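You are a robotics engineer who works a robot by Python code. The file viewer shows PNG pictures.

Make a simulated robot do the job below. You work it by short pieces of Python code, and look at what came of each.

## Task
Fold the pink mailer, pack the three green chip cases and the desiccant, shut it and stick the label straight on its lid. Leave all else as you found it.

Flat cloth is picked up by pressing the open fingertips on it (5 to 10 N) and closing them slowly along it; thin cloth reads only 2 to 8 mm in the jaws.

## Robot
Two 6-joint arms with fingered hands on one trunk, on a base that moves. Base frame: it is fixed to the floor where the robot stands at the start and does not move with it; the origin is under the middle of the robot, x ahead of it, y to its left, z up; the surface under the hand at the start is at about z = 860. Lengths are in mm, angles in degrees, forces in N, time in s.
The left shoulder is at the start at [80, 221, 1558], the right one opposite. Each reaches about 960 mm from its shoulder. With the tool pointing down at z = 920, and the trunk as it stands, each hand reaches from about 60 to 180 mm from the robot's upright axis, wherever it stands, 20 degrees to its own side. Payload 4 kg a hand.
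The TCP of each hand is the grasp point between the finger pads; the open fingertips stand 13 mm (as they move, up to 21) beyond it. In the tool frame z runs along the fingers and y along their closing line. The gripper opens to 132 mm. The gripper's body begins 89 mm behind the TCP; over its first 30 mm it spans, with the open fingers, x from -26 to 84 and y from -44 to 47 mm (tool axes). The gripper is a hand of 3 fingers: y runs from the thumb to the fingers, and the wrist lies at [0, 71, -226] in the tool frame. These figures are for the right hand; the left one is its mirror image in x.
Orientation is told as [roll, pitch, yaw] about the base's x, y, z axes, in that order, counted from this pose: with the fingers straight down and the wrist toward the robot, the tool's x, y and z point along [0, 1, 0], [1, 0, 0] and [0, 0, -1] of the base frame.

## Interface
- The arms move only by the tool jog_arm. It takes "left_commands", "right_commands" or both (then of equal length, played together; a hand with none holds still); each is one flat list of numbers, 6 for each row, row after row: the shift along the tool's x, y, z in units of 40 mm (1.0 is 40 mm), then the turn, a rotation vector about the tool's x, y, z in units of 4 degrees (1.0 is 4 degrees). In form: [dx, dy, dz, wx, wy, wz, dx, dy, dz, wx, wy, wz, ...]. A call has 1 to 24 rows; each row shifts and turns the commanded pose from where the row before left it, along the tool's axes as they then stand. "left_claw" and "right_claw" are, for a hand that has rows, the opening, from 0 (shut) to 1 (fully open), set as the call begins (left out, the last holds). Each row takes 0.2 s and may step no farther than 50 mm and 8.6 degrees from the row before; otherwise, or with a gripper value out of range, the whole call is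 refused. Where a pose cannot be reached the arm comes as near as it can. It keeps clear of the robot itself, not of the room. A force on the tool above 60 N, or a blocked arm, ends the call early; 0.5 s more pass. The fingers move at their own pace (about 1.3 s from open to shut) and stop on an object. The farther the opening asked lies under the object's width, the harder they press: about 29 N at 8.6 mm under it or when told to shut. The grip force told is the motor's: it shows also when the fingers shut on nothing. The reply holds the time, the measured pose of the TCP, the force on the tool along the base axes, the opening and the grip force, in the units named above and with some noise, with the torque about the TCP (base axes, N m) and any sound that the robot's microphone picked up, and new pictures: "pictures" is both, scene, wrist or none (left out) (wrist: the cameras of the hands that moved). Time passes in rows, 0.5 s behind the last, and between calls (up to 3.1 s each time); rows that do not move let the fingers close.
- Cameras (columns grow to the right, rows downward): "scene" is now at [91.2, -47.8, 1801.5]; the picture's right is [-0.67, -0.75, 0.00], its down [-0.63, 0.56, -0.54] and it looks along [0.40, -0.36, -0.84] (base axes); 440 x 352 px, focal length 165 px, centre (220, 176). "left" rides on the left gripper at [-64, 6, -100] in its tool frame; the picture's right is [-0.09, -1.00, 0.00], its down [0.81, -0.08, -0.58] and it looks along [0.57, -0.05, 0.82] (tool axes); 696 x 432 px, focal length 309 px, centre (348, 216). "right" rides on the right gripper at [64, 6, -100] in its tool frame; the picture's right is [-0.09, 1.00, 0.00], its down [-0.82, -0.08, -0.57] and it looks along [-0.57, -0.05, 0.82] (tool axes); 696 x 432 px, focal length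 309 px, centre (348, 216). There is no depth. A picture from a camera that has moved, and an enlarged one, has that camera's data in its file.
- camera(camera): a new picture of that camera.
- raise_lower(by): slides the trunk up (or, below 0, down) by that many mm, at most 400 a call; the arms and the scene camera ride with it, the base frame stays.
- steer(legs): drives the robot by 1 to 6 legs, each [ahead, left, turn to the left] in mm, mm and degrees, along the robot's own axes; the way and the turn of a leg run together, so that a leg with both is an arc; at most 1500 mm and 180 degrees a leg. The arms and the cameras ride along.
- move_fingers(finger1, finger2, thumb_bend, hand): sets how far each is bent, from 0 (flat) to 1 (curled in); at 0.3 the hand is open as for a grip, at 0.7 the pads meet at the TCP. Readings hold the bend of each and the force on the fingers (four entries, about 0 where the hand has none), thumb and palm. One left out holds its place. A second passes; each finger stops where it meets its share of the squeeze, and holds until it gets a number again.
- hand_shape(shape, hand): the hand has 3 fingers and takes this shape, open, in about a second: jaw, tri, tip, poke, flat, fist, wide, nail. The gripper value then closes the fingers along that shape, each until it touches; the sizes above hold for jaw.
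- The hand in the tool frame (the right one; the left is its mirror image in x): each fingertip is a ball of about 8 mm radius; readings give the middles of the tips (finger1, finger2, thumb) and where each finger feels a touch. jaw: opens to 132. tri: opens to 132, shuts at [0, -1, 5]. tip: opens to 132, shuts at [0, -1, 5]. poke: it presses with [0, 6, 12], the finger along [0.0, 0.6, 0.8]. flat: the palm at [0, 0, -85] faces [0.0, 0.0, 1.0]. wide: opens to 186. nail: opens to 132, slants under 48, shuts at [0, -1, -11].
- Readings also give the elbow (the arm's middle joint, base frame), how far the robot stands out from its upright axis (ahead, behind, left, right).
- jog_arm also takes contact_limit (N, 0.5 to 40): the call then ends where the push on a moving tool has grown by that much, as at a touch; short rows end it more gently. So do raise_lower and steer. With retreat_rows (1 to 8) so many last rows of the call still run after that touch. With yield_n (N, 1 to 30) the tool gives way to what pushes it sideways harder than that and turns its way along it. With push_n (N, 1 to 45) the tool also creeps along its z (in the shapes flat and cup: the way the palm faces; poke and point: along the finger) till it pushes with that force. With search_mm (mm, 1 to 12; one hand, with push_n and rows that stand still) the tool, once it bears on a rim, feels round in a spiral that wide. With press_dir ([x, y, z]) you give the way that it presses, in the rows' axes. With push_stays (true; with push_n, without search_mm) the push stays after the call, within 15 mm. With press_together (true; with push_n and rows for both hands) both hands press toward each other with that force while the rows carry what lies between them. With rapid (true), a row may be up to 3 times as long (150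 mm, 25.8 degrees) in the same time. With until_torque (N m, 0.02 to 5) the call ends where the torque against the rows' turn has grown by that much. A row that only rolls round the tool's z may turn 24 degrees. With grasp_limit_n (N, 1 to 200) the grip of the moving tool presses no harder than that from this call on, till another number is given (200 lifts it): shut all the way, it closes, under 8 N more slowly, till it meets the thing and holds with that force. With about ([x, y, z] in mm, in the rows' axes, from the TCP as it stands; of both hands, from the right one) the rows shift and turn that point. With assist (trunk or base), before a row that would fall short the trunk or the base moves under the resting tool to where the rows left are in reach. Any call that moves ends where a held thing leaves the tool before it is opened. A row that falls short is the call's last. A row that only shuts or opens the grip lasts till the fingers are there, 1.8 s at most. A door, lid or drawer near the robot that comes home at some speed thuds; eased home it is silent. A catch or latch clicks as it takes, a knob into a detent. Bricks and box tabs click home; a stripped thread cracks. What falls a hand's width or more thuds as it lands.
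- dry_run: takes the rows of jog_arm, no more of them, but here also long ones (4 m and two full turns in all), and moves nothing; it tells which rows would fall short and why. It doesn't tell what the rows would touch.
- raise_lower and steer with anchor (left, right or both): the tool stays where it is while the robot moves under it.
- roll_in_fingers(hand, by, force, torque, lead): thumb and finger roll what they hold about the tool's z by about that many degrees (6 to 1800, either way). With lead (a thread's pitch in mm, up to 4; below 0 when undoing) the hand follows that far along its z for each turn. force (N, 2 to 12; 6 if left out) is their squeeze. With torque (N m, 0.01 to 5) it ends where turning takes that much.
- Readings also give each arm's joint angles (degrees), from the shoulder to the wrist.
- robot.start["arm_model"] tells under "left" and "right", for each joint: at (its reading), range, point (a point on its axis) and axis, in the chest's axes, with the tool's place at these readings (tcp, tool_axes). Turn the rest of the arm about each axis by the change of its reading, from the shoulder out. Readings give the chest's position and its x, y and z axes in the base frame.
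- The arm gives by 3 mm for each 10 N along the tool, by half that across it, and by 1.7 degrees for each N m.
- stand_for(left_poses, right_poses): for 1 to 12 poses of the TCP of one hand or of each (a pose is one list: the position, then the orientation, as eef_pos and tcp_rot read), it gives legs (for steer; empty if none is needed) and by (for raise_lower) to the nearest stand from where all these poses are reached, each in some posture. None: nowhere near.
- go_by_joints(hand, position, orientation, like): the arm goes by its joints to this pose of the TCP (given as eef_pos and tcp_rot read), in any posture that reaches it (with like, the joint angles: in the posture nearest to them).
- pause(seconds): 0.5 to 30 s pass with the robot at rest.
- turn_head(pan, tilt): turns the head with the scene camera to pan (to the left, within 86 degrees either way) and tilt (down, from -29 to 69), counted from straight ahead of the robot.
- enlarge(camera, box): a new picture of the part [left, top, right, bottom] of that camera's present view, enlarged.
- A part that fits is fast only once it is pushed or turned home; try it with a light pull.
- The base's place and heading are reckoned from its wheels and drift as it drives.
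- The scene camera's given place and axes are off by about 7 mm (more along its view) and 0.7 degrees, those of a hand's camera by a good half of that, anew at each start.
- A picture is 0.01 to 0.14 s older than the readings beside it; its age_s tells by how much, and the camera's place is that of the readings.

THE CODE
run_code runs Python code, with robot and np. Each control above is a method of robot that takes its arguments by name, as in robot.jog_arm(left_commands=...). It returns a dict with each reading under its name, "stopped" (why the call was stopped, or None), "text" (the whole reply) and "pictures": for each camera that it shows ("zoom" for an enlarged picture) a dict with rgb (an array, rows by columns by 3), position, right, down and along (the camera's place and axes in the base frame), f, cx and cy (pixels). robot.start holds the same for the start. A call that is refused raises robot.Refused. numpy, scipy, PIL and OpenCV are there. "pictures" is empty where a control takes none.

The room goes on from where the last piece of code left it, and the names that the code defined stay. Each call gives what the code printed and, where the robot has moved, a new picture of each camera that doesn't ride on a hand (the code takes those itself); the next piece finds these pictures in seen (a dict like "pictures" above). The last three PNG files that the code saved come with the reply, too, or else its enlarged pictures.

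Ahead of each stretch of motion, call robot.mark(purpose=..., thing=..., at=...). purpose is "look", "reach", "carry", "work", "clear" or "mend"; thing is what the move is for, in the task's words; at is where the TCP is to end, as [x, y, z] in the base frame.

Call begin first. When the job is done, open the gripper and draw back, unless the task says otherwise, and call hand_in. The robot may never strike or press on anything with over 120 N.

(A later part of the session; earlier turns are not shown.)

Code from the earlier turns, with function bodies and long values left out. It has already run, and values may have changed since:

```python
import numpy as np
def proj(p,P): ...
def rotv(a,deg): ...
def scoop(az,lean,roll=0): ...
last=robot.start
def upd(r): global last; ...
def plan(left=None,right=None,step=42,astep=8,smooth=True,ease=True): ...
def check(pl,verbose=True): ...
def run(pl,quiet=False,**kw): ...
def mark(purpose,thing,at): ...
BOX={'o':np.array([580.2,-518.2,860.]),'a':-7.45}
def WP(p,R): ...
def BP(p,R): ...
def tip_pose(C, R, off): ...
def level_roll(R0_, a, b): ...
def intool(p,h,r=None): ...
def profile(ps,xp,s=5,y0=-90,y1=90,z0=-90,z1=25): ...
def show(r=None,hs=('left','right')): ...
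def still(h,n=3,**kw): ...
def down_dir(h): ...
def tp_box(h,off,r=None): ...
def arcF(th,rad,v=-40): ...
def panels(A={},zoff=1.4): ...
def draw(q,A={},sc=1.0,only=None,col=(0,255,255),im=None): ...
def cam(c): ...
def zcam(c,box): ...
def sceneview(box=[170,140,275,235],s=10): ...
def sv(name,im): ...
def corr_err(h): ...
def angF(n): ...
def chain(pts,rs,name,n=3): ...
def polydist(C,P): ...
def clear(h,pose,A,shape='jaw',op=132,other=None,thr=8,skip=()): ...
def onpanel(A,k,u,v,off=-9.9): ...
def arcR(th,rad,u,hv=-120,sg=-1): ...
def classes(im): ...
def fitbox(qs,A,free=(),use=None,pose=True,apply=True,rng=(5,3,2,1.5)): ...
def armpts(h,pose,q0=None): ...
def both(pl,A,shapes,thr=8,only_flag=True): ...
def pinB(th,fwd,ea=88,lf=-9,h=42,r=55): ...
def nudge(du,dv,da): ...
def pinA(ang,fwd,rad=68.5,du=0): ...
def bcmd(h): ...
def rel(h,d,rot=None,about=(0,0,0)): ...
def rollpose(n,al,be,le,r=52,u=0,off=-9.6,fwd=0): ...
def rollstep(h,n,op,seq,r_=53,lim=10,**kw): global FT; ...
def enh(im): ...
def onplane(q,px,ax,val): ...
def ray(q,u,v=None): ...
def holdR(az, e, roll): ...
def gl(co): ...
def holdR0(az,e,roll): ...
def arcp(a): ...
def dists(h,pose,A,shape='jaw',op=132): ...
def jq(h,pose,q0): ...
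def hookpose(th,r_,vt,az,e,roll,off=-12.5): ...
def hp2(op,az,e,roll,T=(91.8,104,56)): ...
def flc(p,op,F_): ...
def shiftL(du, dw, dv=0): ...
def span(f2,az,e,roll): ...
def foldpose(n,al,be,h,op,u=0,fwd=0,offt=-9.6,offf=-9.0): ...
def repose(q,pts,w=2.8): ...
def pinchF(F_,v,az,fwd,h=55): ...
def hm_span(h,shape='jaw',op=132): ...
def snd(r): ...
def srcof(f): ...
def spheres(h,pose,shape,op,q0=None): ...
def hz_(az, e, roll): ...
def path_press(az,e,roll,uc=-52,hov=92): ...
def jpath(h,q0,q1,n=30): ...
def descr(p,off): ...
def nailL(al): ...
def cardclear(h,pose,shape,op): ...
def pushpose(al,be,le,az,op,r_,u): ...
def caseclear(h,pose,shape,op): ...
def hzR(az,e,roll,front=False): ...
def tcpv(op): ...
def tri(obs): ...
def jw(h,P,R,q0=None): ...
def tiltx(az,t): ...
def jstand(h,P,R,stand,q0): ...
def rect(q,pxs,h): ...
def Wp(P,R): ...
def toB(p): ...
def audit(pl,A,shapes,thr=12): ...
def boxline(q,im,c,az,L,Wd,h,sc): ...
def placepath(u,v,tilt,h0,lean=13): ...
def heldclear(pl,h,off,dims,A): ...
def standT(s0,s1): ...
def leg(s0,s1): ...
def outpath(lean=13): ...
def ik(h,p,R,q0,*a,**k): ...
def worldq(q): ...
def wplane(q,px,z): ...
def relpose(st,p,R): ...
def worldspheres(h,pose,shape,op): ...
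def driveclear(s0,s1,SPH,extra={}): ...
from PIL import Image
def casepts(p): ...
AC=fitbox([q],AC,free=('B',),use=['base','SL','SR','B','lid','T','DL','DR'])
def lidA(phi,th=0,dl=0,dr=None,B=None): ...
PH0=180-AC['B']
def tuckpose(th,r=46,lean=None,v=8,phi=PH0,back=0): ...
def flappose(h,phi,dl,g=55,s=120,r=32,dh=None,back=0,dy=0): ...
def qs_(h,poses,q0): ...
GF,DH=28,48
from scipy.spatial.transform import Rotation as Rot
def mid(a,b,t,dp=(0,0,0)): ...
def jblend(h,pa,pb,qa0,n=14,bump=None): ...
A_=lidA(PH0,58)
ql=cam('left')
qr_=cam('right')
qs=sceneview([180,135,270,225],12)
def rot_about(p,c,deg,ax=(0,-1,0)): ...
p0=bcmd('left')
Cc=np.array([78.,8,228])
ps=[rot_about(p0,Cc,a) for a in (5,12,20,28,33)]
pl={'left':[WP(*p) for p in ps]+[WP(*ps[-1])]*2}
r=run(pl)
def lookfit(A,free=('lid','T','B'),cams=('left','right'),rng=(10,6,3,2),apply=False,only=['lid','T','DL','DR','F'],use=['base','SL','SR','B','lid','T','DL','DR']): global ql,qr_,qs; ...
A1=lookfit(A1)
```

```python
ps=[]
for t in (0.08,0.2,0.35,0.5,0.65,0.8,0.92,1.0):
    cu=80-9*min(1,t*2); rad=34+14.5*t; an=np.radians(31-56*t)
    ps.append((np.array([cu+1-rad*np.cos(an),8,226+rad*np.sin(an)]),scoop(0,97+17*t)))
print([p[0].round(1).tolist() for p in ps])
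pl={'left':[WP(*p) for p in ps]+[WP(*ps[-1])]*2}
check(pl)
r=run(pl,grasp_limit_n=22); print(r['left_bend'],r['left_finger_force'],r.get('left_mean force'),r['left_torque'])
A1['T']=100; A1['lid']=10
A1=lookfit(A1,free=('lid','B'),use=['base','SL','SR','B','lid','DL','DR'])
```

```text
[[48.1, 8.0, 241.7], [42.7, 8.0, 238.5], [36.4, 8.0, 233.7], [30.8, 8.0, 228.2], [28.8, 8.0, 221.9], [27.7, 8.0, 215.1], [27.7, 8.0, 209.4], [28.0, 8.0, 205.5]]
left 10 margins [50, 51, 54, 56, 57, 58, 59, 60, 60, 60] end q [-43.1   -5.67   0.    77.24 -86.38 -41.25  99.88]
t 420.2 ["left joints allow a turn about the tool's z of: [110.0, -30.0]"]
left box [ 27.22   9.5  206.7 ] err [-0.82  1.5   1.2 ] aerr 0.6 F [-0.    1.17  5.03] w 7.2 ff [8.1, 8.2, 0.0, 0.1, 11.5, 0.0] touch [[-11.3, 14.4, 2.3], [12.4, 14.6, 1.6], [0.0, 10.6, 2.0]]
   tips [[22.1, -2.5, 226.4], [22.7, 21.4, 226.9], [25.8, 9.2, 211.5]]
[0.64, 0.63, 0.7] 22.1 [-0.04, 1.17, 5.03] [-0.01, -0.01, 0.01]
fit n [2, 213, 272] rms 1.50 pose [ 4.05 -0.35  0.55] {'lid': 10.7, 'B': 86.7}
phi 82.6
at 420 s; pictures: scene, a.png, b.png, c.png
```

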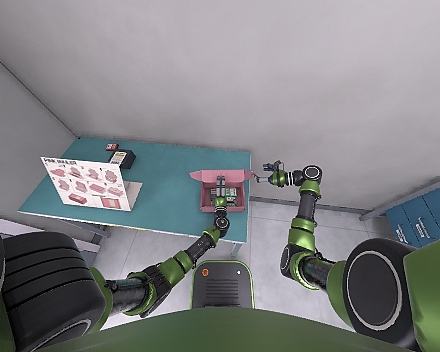

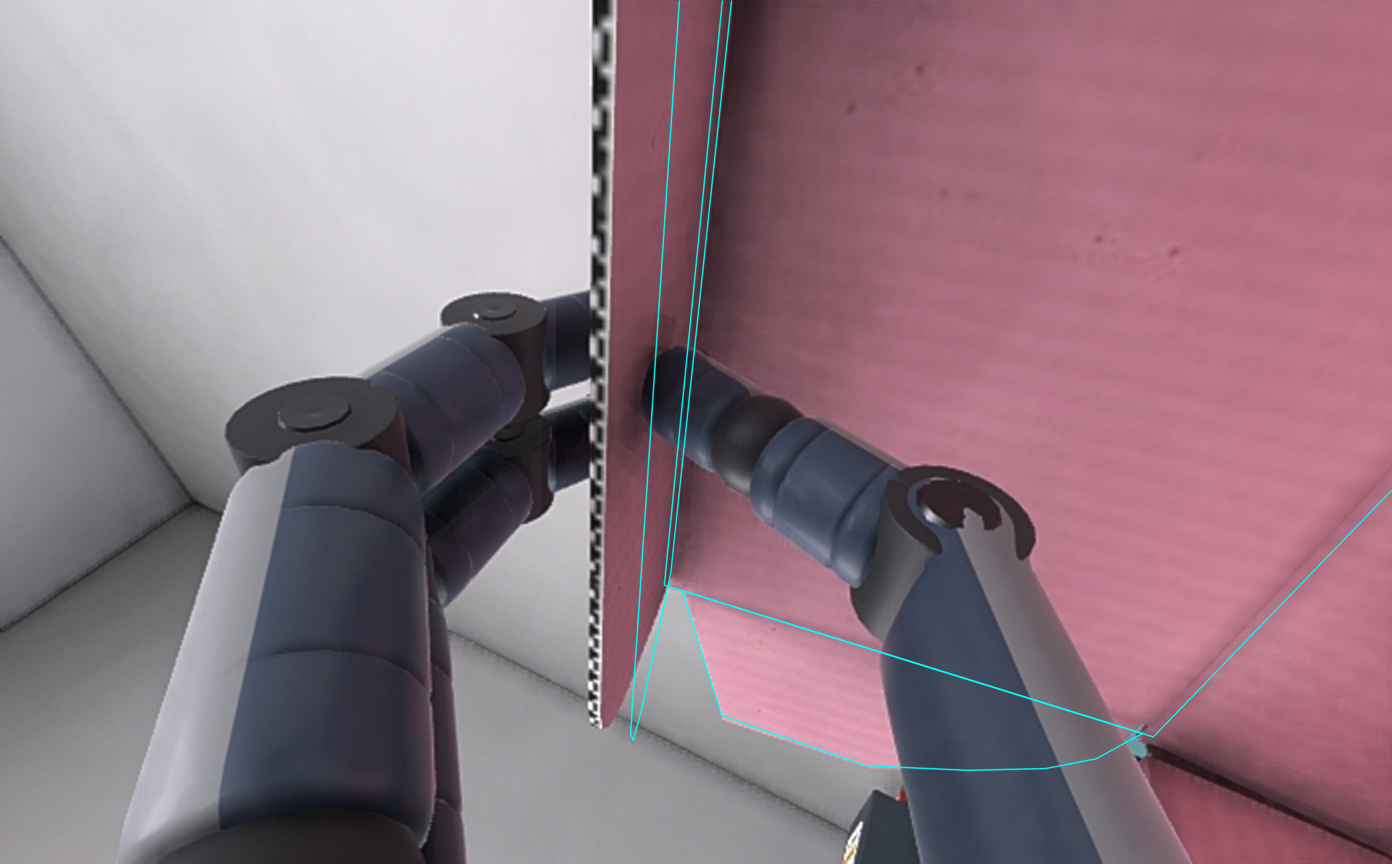

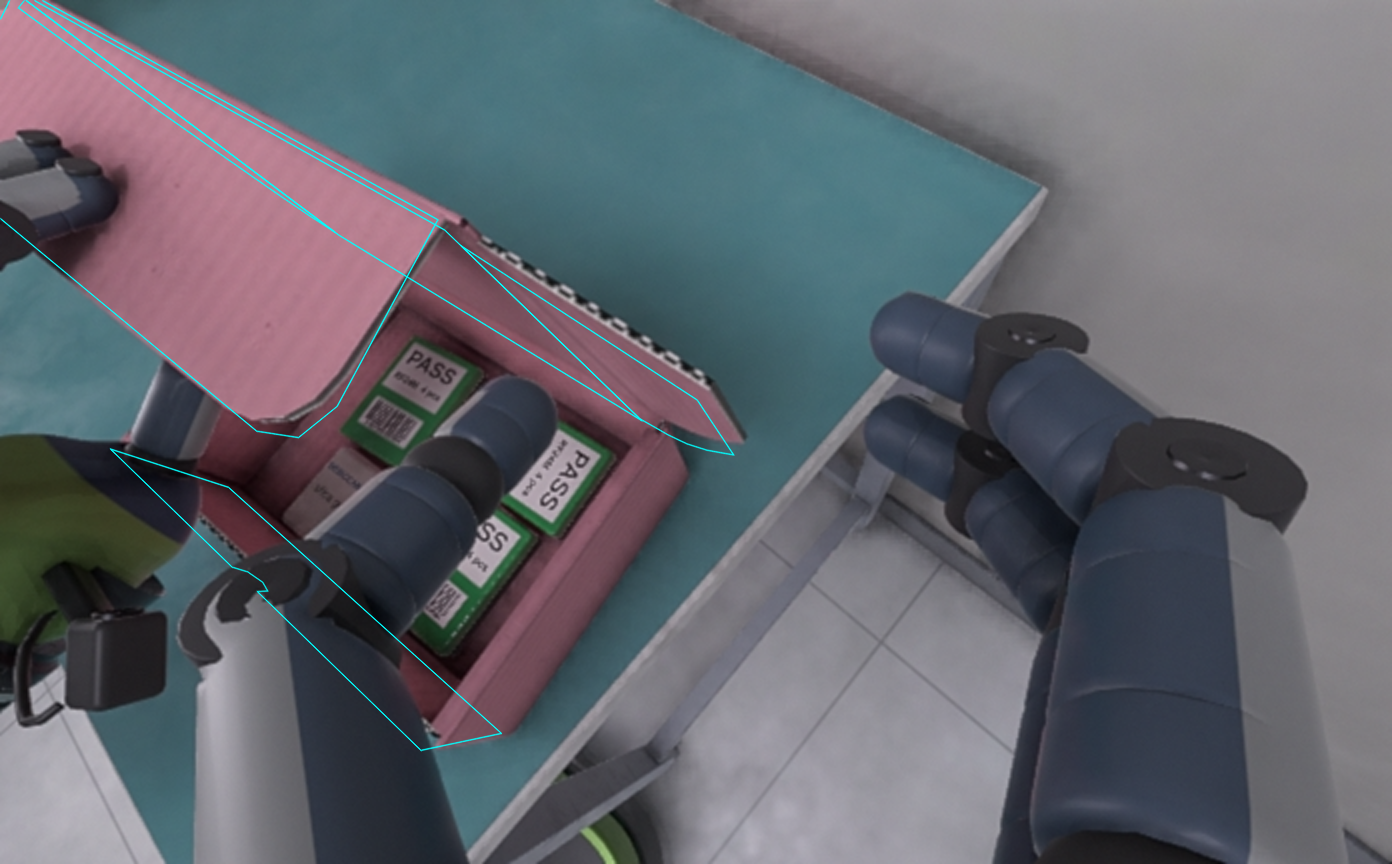

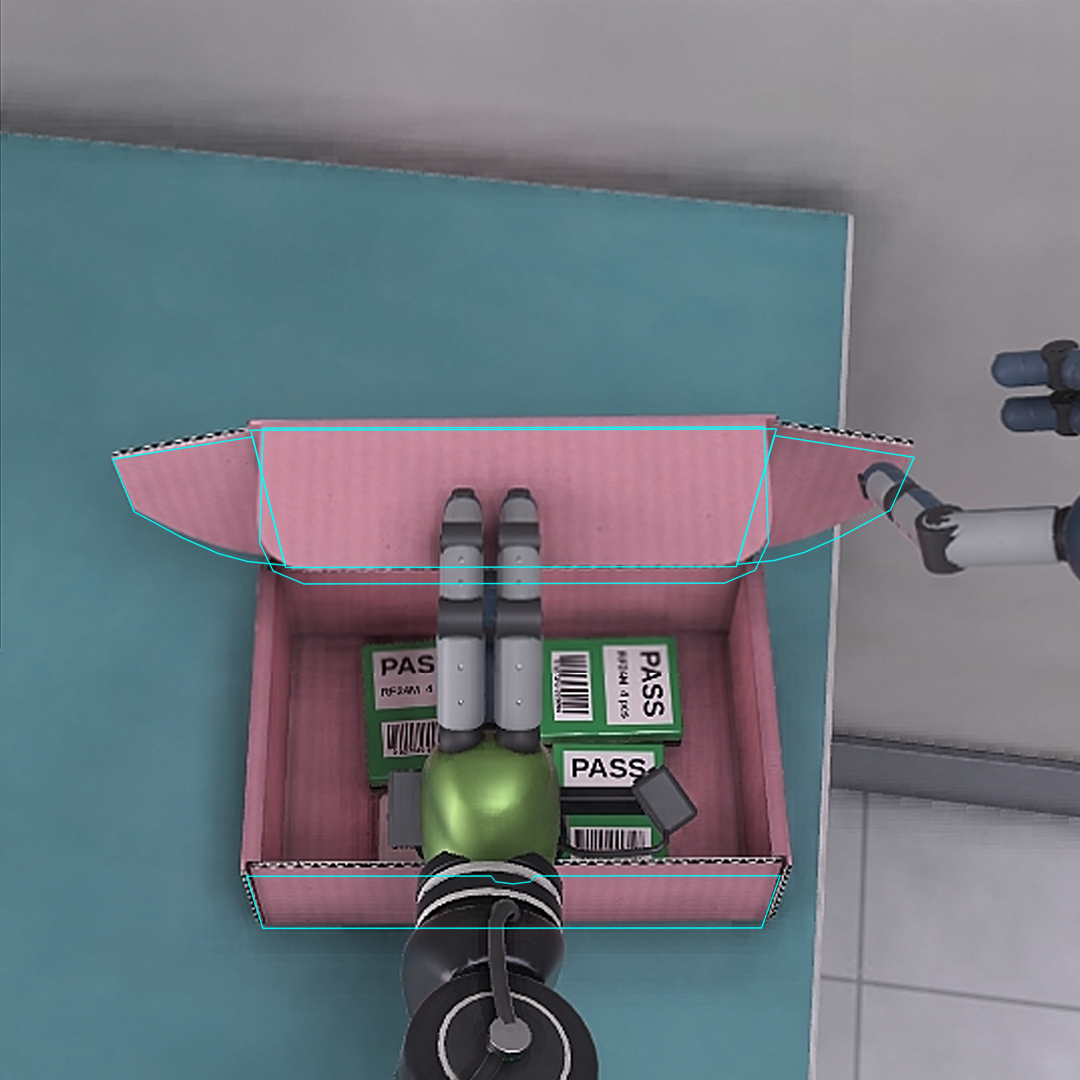

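```python
p0=bcmd('left'); Cc=np.array([69.,8,227])
ps=[rot_about(p0,Cc,a) for a in (6,13,19,22)]
ps=[(p[0],scoop(0,114+k)) for p,k in zip(ps,(1.5,3,4,4.5))]
print([p[0].round(1).tolist() for p in ps])
pl={'left':[WP(*p) for p in ps]+[WP(*ps[-1])]*2}
check(pl); print(clear('left',ps[-1],lidA(83,115,B=86.7),'jaw',4,thr=20))
r=run(pl); print(r['left_bend'],r['left_finger_force'],r.get('left_mean force'),r['left_torque'])
A1['T']=115
A1=lookfit(A1,free=('lid','B'),use=['base','SL','SR','B','lid','DL','DR'],apply=True)
```

```text
[[30.5, 8.0, 201.3], [33.9, 8.0, 196.8], [37.3, 8.0, 193.3], [39.1, 8.0, 191.7]]
left 6 margins [61, 62, 59, 57, 57, 57] end q [ -41.32   -1.42    0.     66.63 -100.92  -41.33  114.58]
['F-wrist 13', 'lid-thtip 13', 'T-f1 -8']
t 421.5 ["left joints allow a turn about the tool's z of: [80.0, -20.0]"]
left box [ 37.4    8.59 193.6 ] err [-1.68  0.59  1.87] aerr 0.8 F [-0.79  1.83  5.91] w 7.0 ff [8.0, 8.1, 0.0, 0.0, 10.6, 0.1] touch [[-10.9, 14.3, 3.8], [11.9, 14.1, 4.1], [-0.1, 11.3, 0.2]]
   tips [[30.6, -3.4, 211.9], [30.2, 20.3, 212.8], [35.6, 8.3, 198.3]]
[0.64, 0.64, 0.7] 21.8 [-0.84, 1.81, 5.91] [0.0, -0.06, -0.02]
fit n [0, 225, 272] rms 1.47 pose [ 4.03 -0.59  0.56] {'lid': 9.1, 'B': 86.6}
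phi 84.4
at 422 s; pictures: scene, a.png, b.png, c.png
```

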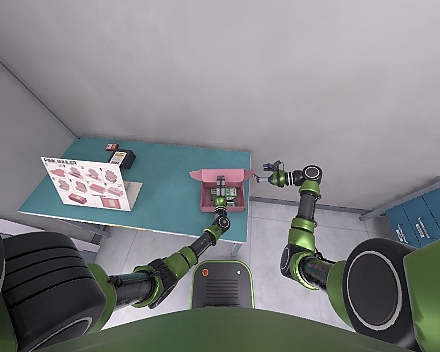

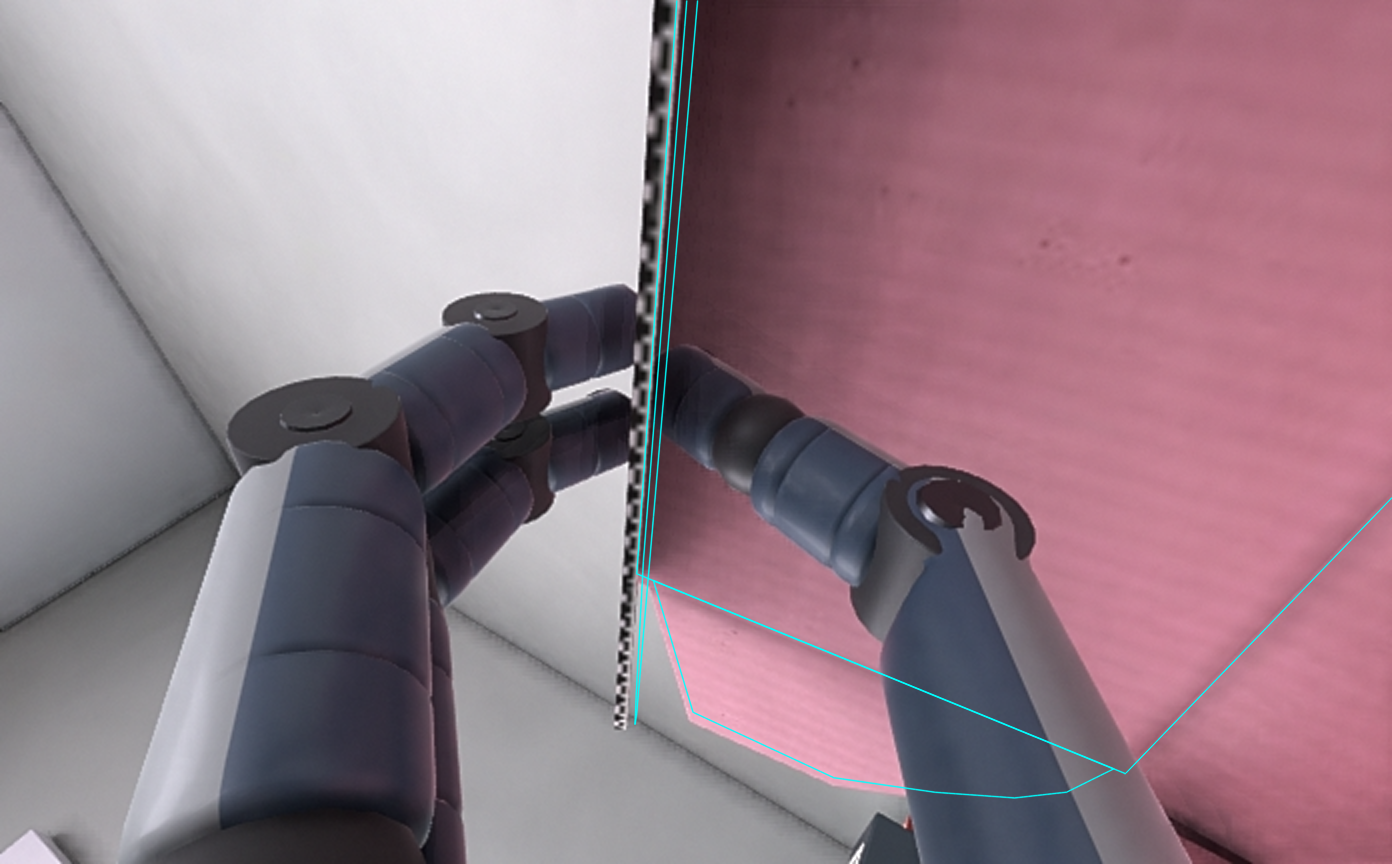

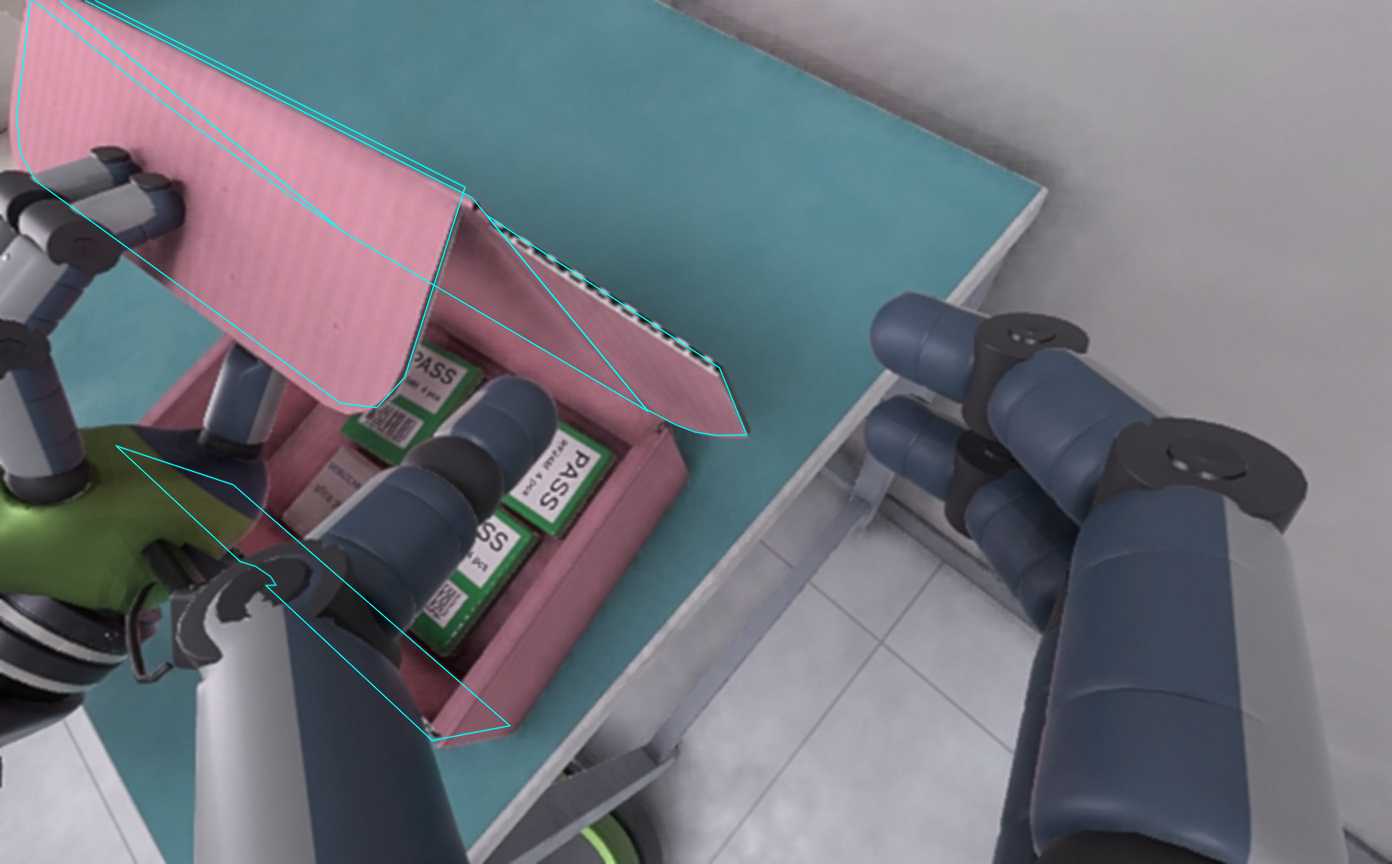

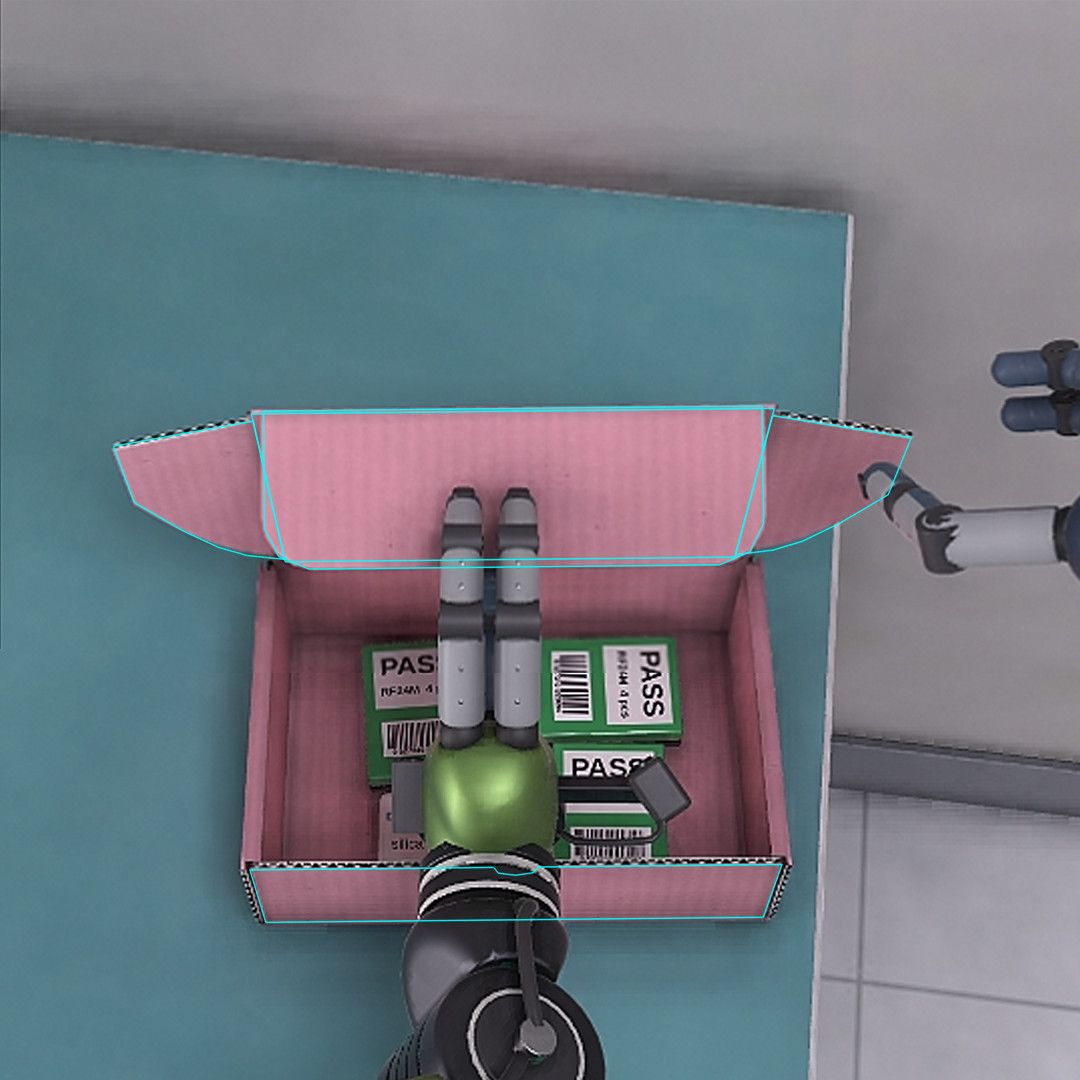

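```python
P,R=bcmd('left')
pa=(P+[-38,18,42],scoop(0,96))
pf=flappose('left',PH0,0,GF,dh=DH+4,back=55); pf=(pf[0]+[0,12,0],pf[1])
JL,qb=jblend('left',pa,pf,[-40,-7,0,95,-45,-50,57],8,bump=(-25,10,0))
wl=[WP(P+[-12,0,18],scoop(0,111)),WP(*pa)]+[WP(*p) for p in JL]
pl=plan(left=wl,step=36,astep=8.3)
check(pl); both(pl,lambda t:lidA(PH0,58) if t>.2 else lidA(88,85),{'left':('jaw',64),'right':('jaw',64)},thr=16)
print([toB(p)[0].round().tolist() for p in pl['left']])
```

```text
left 19 margins [61, 56, 46, 42, 43, 44, 44, 44, 44, 40, 36, 32, 28, 24, 20, 16, 13, 10, 9] end q [  20.27    5.74    0.     92.2    69.55 -105.28   27.57]
0 {'left': ['T-f2 0']} L-R cam th 119
7 {'left': ['SL-thtip 16', 'PL-thtip 15', 'IL-thtip 15']} L-R cam thtip 190
8 {'left': ['FL-th 11', 'SL-thtip 2', 'PL-thtip 2', 'IL-th 6']} L-R cam thtip 202
9 {'left': ['FL-th 5', 'SL-th -2', 'PL-th -2', 'IL-th 3']} L-R cam thtip 213
10 {'left': ['FL-th 4', 'SL-th -3', 'PL-th -3', 'IL-th 3']} L-R cam thtip 224
11 {'left': ['FL-th 8', 'SL-th -1', 'PL-th -1', 'IL-th 5']} L-R cam thtip 234
12 {'left': ['FL-thtip 13', 'SL-thtip 2', 'PL-thtip 2', 'IL-thtip 7']} L-R cam thtip 247
[[28.0, 8.0, 203.0], [13.0, 11.0, 220.0], [-2.0, 23.0, 233.0], [1.0, 43.0, 224.0], [7.0, 68.0, 200.0], [9.0, 92.0, 178.0], [9.0, 113.0, 157.0], [7.0, 130.0, 138.0], [4.0, 143.0, 121.0], [3.0, 152.0, 109.0], [2.0, 157.0, 101.0], [4.0, 159.0, 102.0], [8.0, 159.0, 104.0], [16.0, 160.0, 116.0], [26.0, 161.0, 134.0], [38.0, 166.0, 159.0], [49.0, 174.0, 187.0], [57.0, 184.0, 212.0], [60.0, 189.0, 225.0]]
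at 422 s; pictures: none, as the robot has not moved
```

```python
def orimid(Ra,Rb,t): return Rot.from_rotvec(Rot.from_matrix(Rb@Ra.T).as_rotvec()*t).as_matrix()@Ra
pa=(P+[-34,14,38],orimid(R,pf[1],.2))
wl=[WP(P+[-12,0,18],orimid(R,pf[1],.06)),WP(*pa),WP([-8,95,228],orimid(R,pf[1],.5)),WP([22,165,226],orimid(R,pf[1],.8)),WP(*pf)]
pl=plan(left=wl,step=36,astep=8.3)
check(pl); both(pl,lambda t:lidA(PH0,58) if t>.2 else lidA(88,85),{'left':('jaw',64),'right':('jaw',64)},thr=20)
print([toB(p)[0].round().tolist() for p in pl['left']])
```

```text
left 15 margins [61, 56, 51, 44, 39, 35, 31, 30, 30, 31, 29, 21, 15, 11, 9] end q [  20.27    5.74    0.     92.2    69.55 -105.28   27.57]
0 {'left': ['T-f2 2']} L-R cam th 119
1 {'left': ['T-f2tip 18']} L-R cam th 120
[[27.0, 8.0, 205.0], [13.0, 11.0, 220.0], [2.0, 20.0, 229.0], [-2.0, 32.0, 230.0], [-6.0, 49.0, 229.0], [-8.0, 69.0, 229.0], [-8.0, 89.0, 228.0], [-6.0, 107.0, 228.0], [-1.0, 126.0, 227.0], [8.0, 144.0, 227.0], [18.0, 159.0, 226.0], [28.0, 171.0, 226.0], [41.0, 180.0, 225.0], [54.0, 186.0, 225.0], [60.0, 189.0, 225.0]]
at 422 s; pictures: none, as the robot has not moved
```

```python
p_first=WP(P+[-2,0,5],R)
mark('reach','pink mailer (dust flaps)',pl['left'][-1][0])
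r=run({'left':[p_first]+pl['left']},left_claw=64/132,grasp_limit_n=200)
A1=lidA(93,55,B=85.5)
A1=lookfit(A1,free=('lid','B','T','F','DL','DR'),use=['base','SL','SR','B','lid','T','DL','DR','F'],apply=True); print(BOX)
```

```text
t 425.3 ["left joints allow a turn about the tool's z of: [200.0, -130.0]"]
left box [ 59.72 190.15 225.1 ] err [-0.38  1.41  0.41] aerr 0.2 F [0.04 1.1  0.1 ] w 64.4 ff [0.0, 0.0, 0.1, 0.1, 0.0, 0.0] touch None
   tips [[93.8, 216.2, 230.6], [81.4, 222.0, 209.8], [36.9, 155.7, 226.4]]
fit n [186, 313, 451] rms 1.13 pose [0.96 1.52 0.  ] {'lid': -1.8, 'B': 85.4, 'T': 43.7, 'F': 90.8, 'DL': 3.1, 'DR': 2.3}
phi 96.4
{'o': array([ 535.92, -611.72,  860.  ]), 'a': np.float64(2.289761658049993)}
at 425 s; pictures: scene, a.png, b.png, c.png
```

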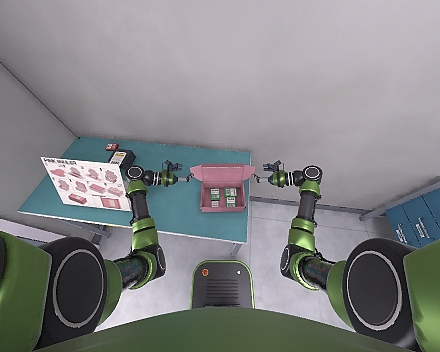

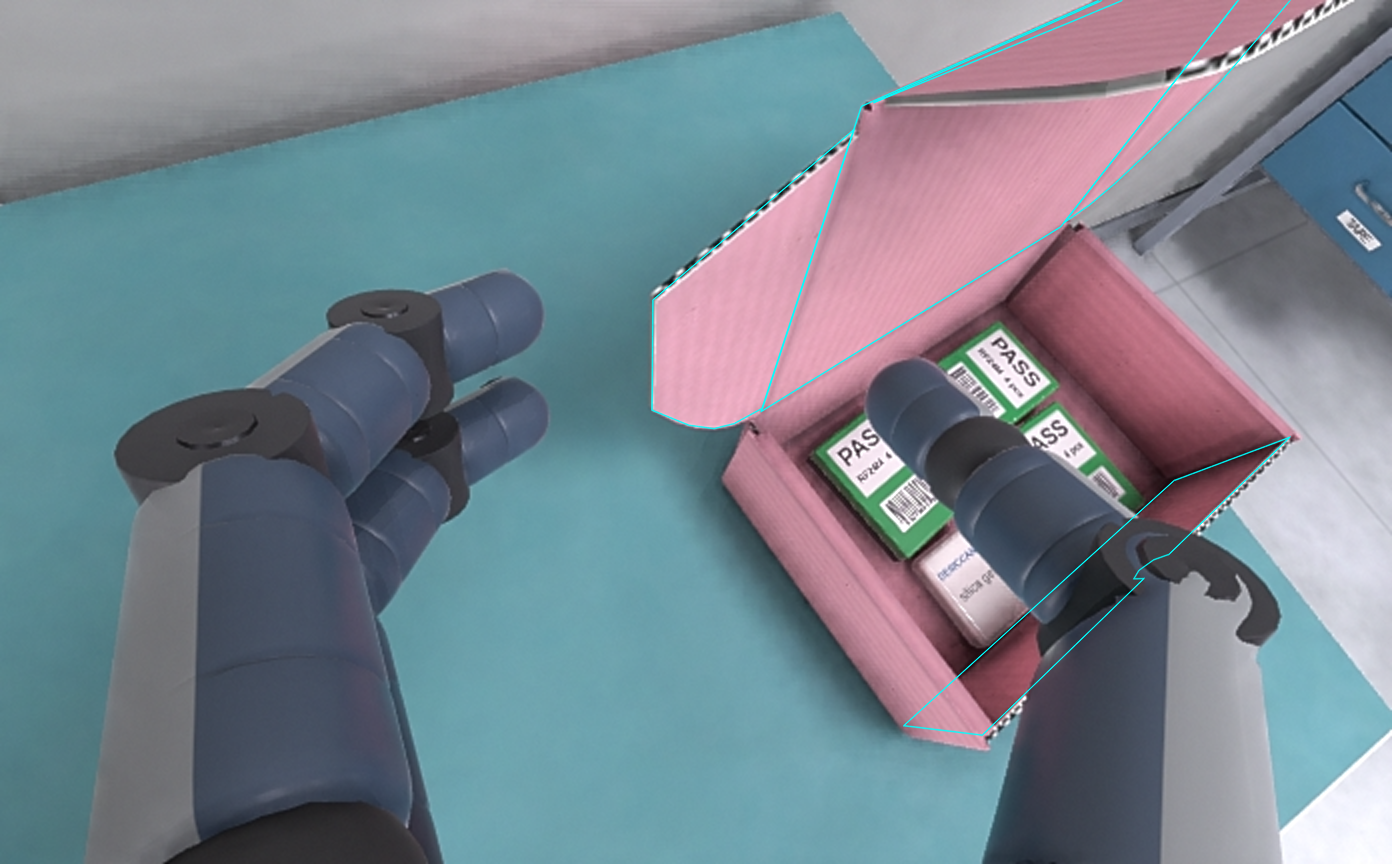

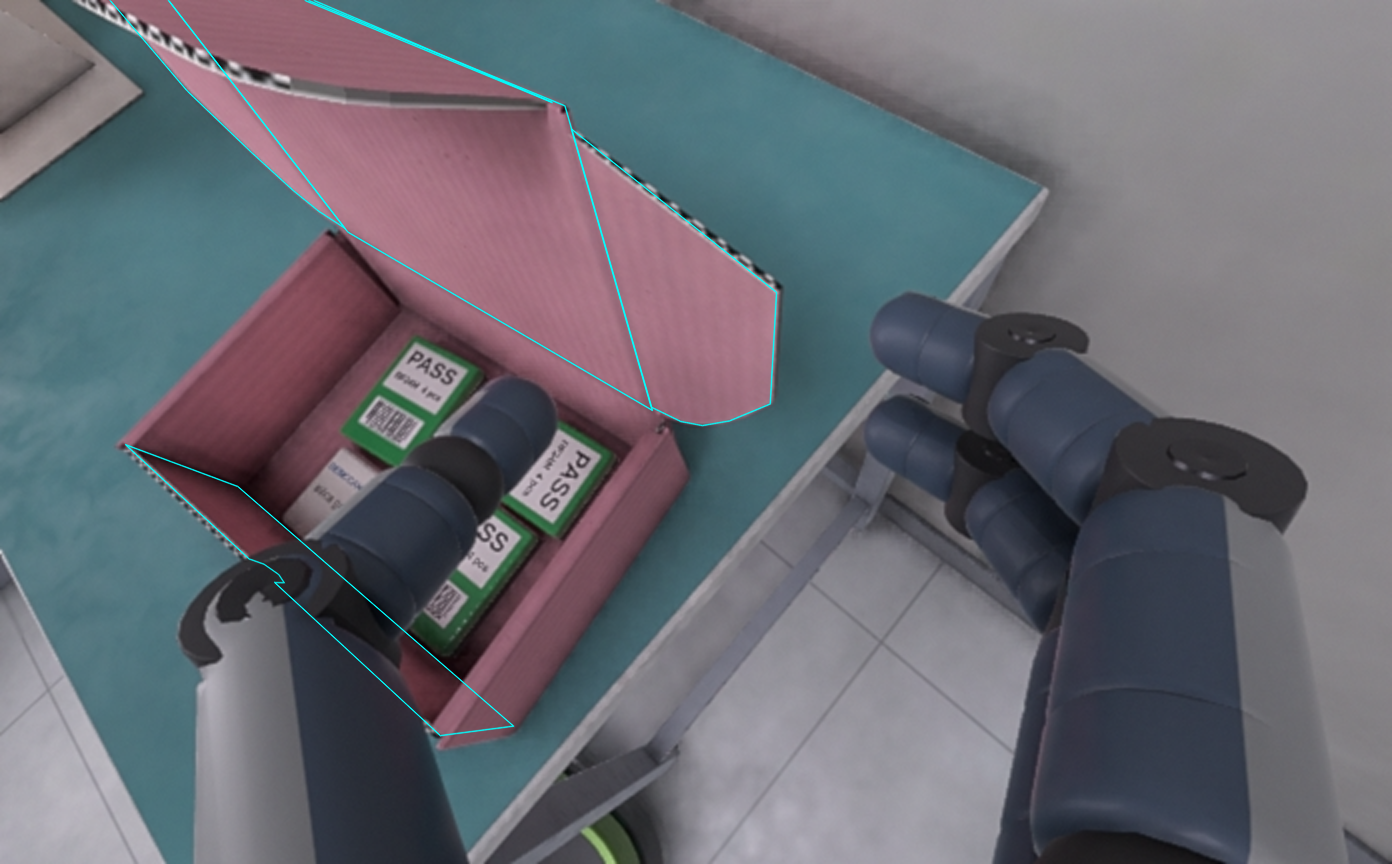

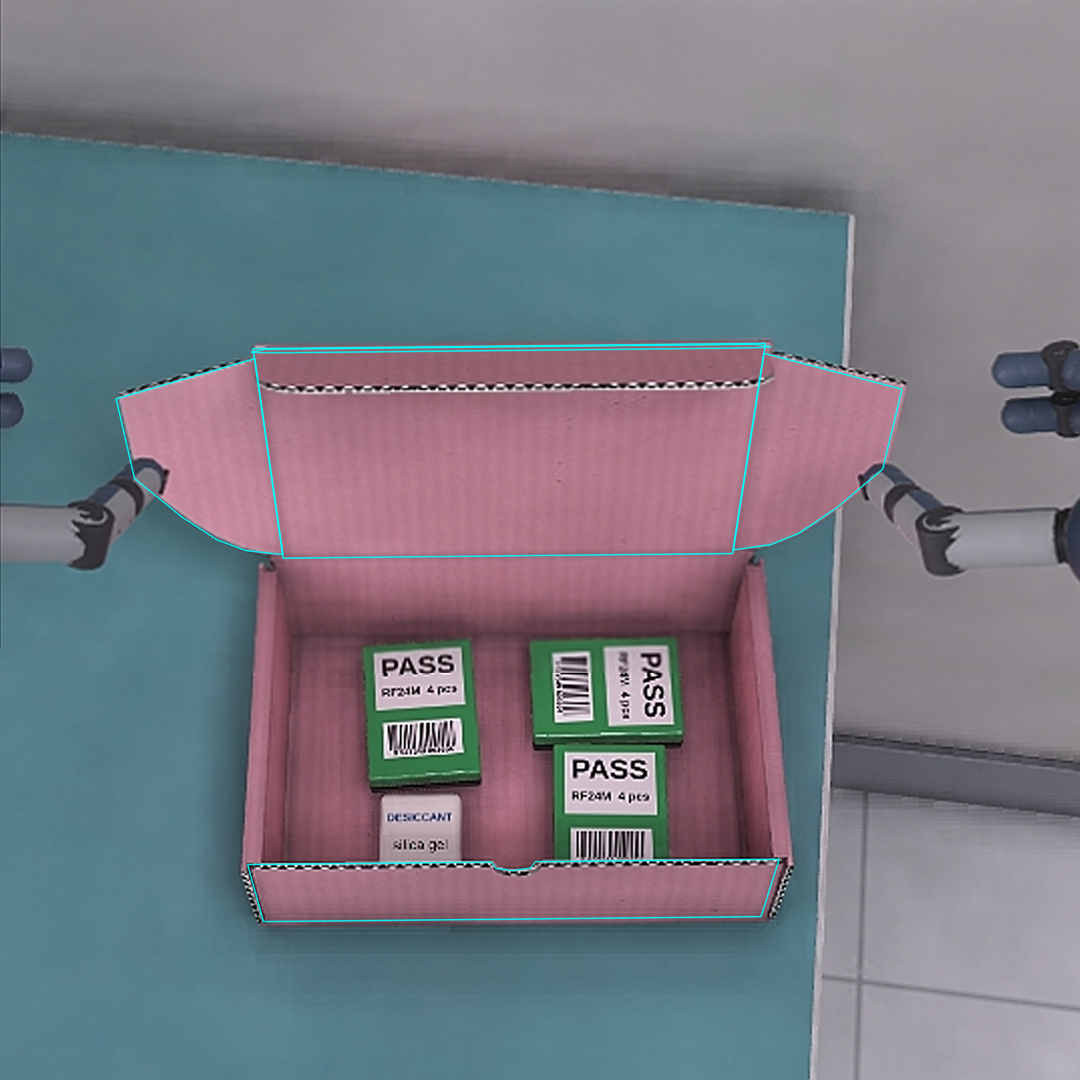

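```python
AC['F']=90.8; AC['B']=85.2; PH0=96.0
for th in (50,55,60,65):
    print(th,proj(qs,onpanel(lidA(PH0,th),'T',374.5,0,0)[None])[0].round(), proj(ql,onpanel(lidA(PH0,th),'T',357,107,0)[None])[0].round()*2)
TH0=57
S_,R_=119,29
for h in ('left','right'):
  for dh in (44,48):
    for op in (18,22,26):
        for dy in (0,3):
            p=flappose(h,PH0,0,GF,s=S_,r=R_,dh=dh,dy=dy)
            nm,D,_=dists(h,p,lidA(PH0,TH0),'jaw',op); k='DL' if h=='left' else 'DR'
            if h=='left': print(dh,op,dy,{n:round(D[k][nm==n].min(),1) for n in ('f1','f1tip','f2','f2tip','th','thtip')},'lid',D['lid'].min().round(1),qs_(h,[p],last[h+'_joint angles'])[0][0])
```

```text
50 [[512. 369.]] [[1076.   54.]]
55 [[512. 383.]] [[1076.   80.]]
60 [[512. 397.]] [[1074.  106.]]
65 [[512. 411.]] [[1070.  130.]]
44 18 0 {'f1': np.float64(6.4), 'f1tip': np.float64(8.1), 'f2': np.float64(-3.0), 'f2tip': np.float64(0.3), 'th': np.float64(8.7), 'thtip': np.float64(2.4)} lid 11.7 10
44 18 3 {'f1': np.float64(4.2), 'f1tip': np.float64(6.0), 'f2': np.float64(-5.4), 'f2tip': np.float64(-1.9), 'th': np.float64(10.9), 'thtip': np.float64(4.5)} lid 11.4 10
44 22 0 {'f1': np.float64(7.5), 'f1tip': np.float64(9.5), 'f2': np.float64(-1.9), 'f2tip': np.float64(1.7), 'th': np.float64(10.0), 'thtip': np.float64(3.8)} lid 11.5 10
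44 22 3 {'f1': np.float64(5.3), 'f1tip': np.float64(7.4), 'f2': np.float64(-4.5), 'f2tip': np.float64(-0.4), 'th': np.float64(12.2), 'thtip': np.float64(6.0)} lid 11.5 10
44 26 0 {'f1': np.float64(8.6), 'f1tip': np.float64(11.0), 'f2': np.float64(-0.7), 'f2tip': np.float64(3.2), 'th': np.float64(11.3), 'thtip': np.float64(5.3)} lid 11.4 10
44 26 3 {'f1': np.float64(6.4), 'f1tip': np.float64(8.8), 'f2': np.float64(-3.5), 'f2tip': np.float64(1.0), 'th': np.float64(13.5), 'thtip': np.float64(7.5)} lid 11.7 10
48 18 0 {'f1': np.float64(5.0), 'f1tip': np.float64(7.5), 'f2': np.float64(-5.3), 'f2tip': np.float64(-0.8), 'th': np.float64(7.9), 'thtip': np.float64(1.6)} lid 10.5 14
48 18 3 {'f1': np.float64(2.9), 'f1tip': np.float64(5.5), 'f2': np.float64(-7.8), 'f2tip': np.float64(-2.9), 'th': np.float64(9.9), 'thtip': np.float64(3.6)} lid 10.0 14
48 22 0 {'f1': np.float64(6.1), 'f1tip': np.float64(8.9), 'f2': np.float64(-4.1), 'f2tip': np.float64(0.5), 'th': np.float64(9.2), 'thtip': np.float64(2.9)} lid 10.2 14
48 22 3 {'f1': np.float64(3.9), 'f1tip': np.float64(6.9), 'f2': np.float64(-6.9), 'f2tip': np.float64(-1.5), 'th': np.float64(11.2), 'thtip': np.float64(4.9)} lid 9.9 14
48 26 0 {'f1': np.float64(7.1), 'f1tip': np.float64(10.2), 'f2': np.float64(-2.8), 'f2tip': np.float64(1.8), 'th': np.float64(10.4), 'thtip': np.float64(4.3)} lid 10.0 14
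48 26 3 {'f1': np.float64(5.0), 'f1tip': np.float64(8.2), 'f2': np.float64(-5.7), 'f2tip': np.float64(-0.2), 'th': np.float64(12.4), 'thtip': np.float64(6.3)} lid 10.1 14
at 425 s; pictures: none, as the robot has not moved
```

```python
DH=44
def fp(h,phi,dl,dh,g=GF,dy=0,back=0,r=None): return flappose(h,phi,dl,g,s=S_,r=R_ if r is None else r,dh=dh,dy=dy,back=back)
ws={}
for h,sg in (('left',1),('right',-1)):
    a=fp(h,PH0,0,DH+3,dy=-4,back=18); b=fp(h,PH0,0,DH,dy=-4)
    ws[h]=[WP(a[0]+[3,sg*10,0],a[1]),WP(*b)]
pl=plan(left=ws['left'],right=ws['right'],step=22)
check(pl); both(pl,lidA(PH0,TH0),{'left':('jaw',60),'right':('jaw',60)},thr=14)
def crease_rot(h,p,deg,phi=PH0):
    sg=1 if h=='left' else -1; A=lidA(phi); c=onpanel(A,'lid',152+S_,sg*112,0); ax=panels(A)[1]['lid'][:3,:3]@[1,0,0]
    return rot_about(p,c,deg,ax*sg)
for a in (10,25,48):
    p=crease_rot('left',fp('left',PH0,0,DH,dy=-4),a); print(a,p[0].round(),clear('left',p,lidA(PH0,TH0,a),'jaw',19,thr=12),qs_('left',[p],last['left_joint angles']))
```

```text
left 5 margins [9, 9, 10, 10, 10] end q [  14.41   14.66    0.     75.31   68.32 -104.52   19.65]
right 5 margins [8, 8, 8, 9, 9] end q [  14.33   16.08    0.     73.44   67.96 -105.56   18.68]
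4 {'left': ['DL-f2 14'], 'right': ['DR-f2 14']} L-R thtip thtip 218
10 [ 93. 147. 195.] ['DL-thtip -0'] [(19, [13, 8, 0, 85, 68, -95, 26])]
25 [ 84. 144. 195.] ['DL-thtip -0'] [(36, [9, -1, 0, 96, 65, -79, 36])]
48 [ 73. 136. 197.] ['DL-thtip -0'] [(41, [-4, -9, 0, 105, 48, -49, 59])]
at 425 s; pictures: none, as the robot has not moved
```

```python
mark('reach','pink mailer (dust flaps)',pl['left'][-1][0])
r=run(pl,left_claw=56/132,right_claw=56/132)
A1=lookfit(lidA(PH0,TH0),free=('lid','B'),use=['base','SL','SR','B','lid','DL','DR','F'],apply=False)
```

```text
t 427.6 ["left joints allow a turn about the tool's z of: [190.0, -140.0]", "right joints allow a turn about the tool's z of: [140.0, -190.0]"]
left box [ 97.53 149.44 195.9 ] err [-1.17  2.46  1.95] aerr 0.3 F [-0.98  0.64  0.7 ] w 55.5 ff [0.1, 0.1, 0.1, 0.1, 0.0, 0.0] touch None
   tips [[130.7, 167.3, 200.9], [121.3, 174.9, 181.1], [73.4, 121.1, 196.5]]
right box [  98.62 -146.24  193.1 ] err [-0.09  0.75 -0.85] aerr 0.2 F [-0.1  0.  -0.4] w 56.5 ff [0.0, 0.0, 0.1, 0.0, 0.1, 0.1] touch None
   tips [[132.2, -164.5, 197.7], [122.4, -172.3, 177.9], [74.9, -118.4, 193.9]]
fit n [155, 231, 356] rms 1.49 pose [ 0.34 -1.38  0.03] {'lid': -4.6, 'B': 87.3}
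phi 97.3
at 428 s; pictures: scene, a.png, b.png, c.png
```

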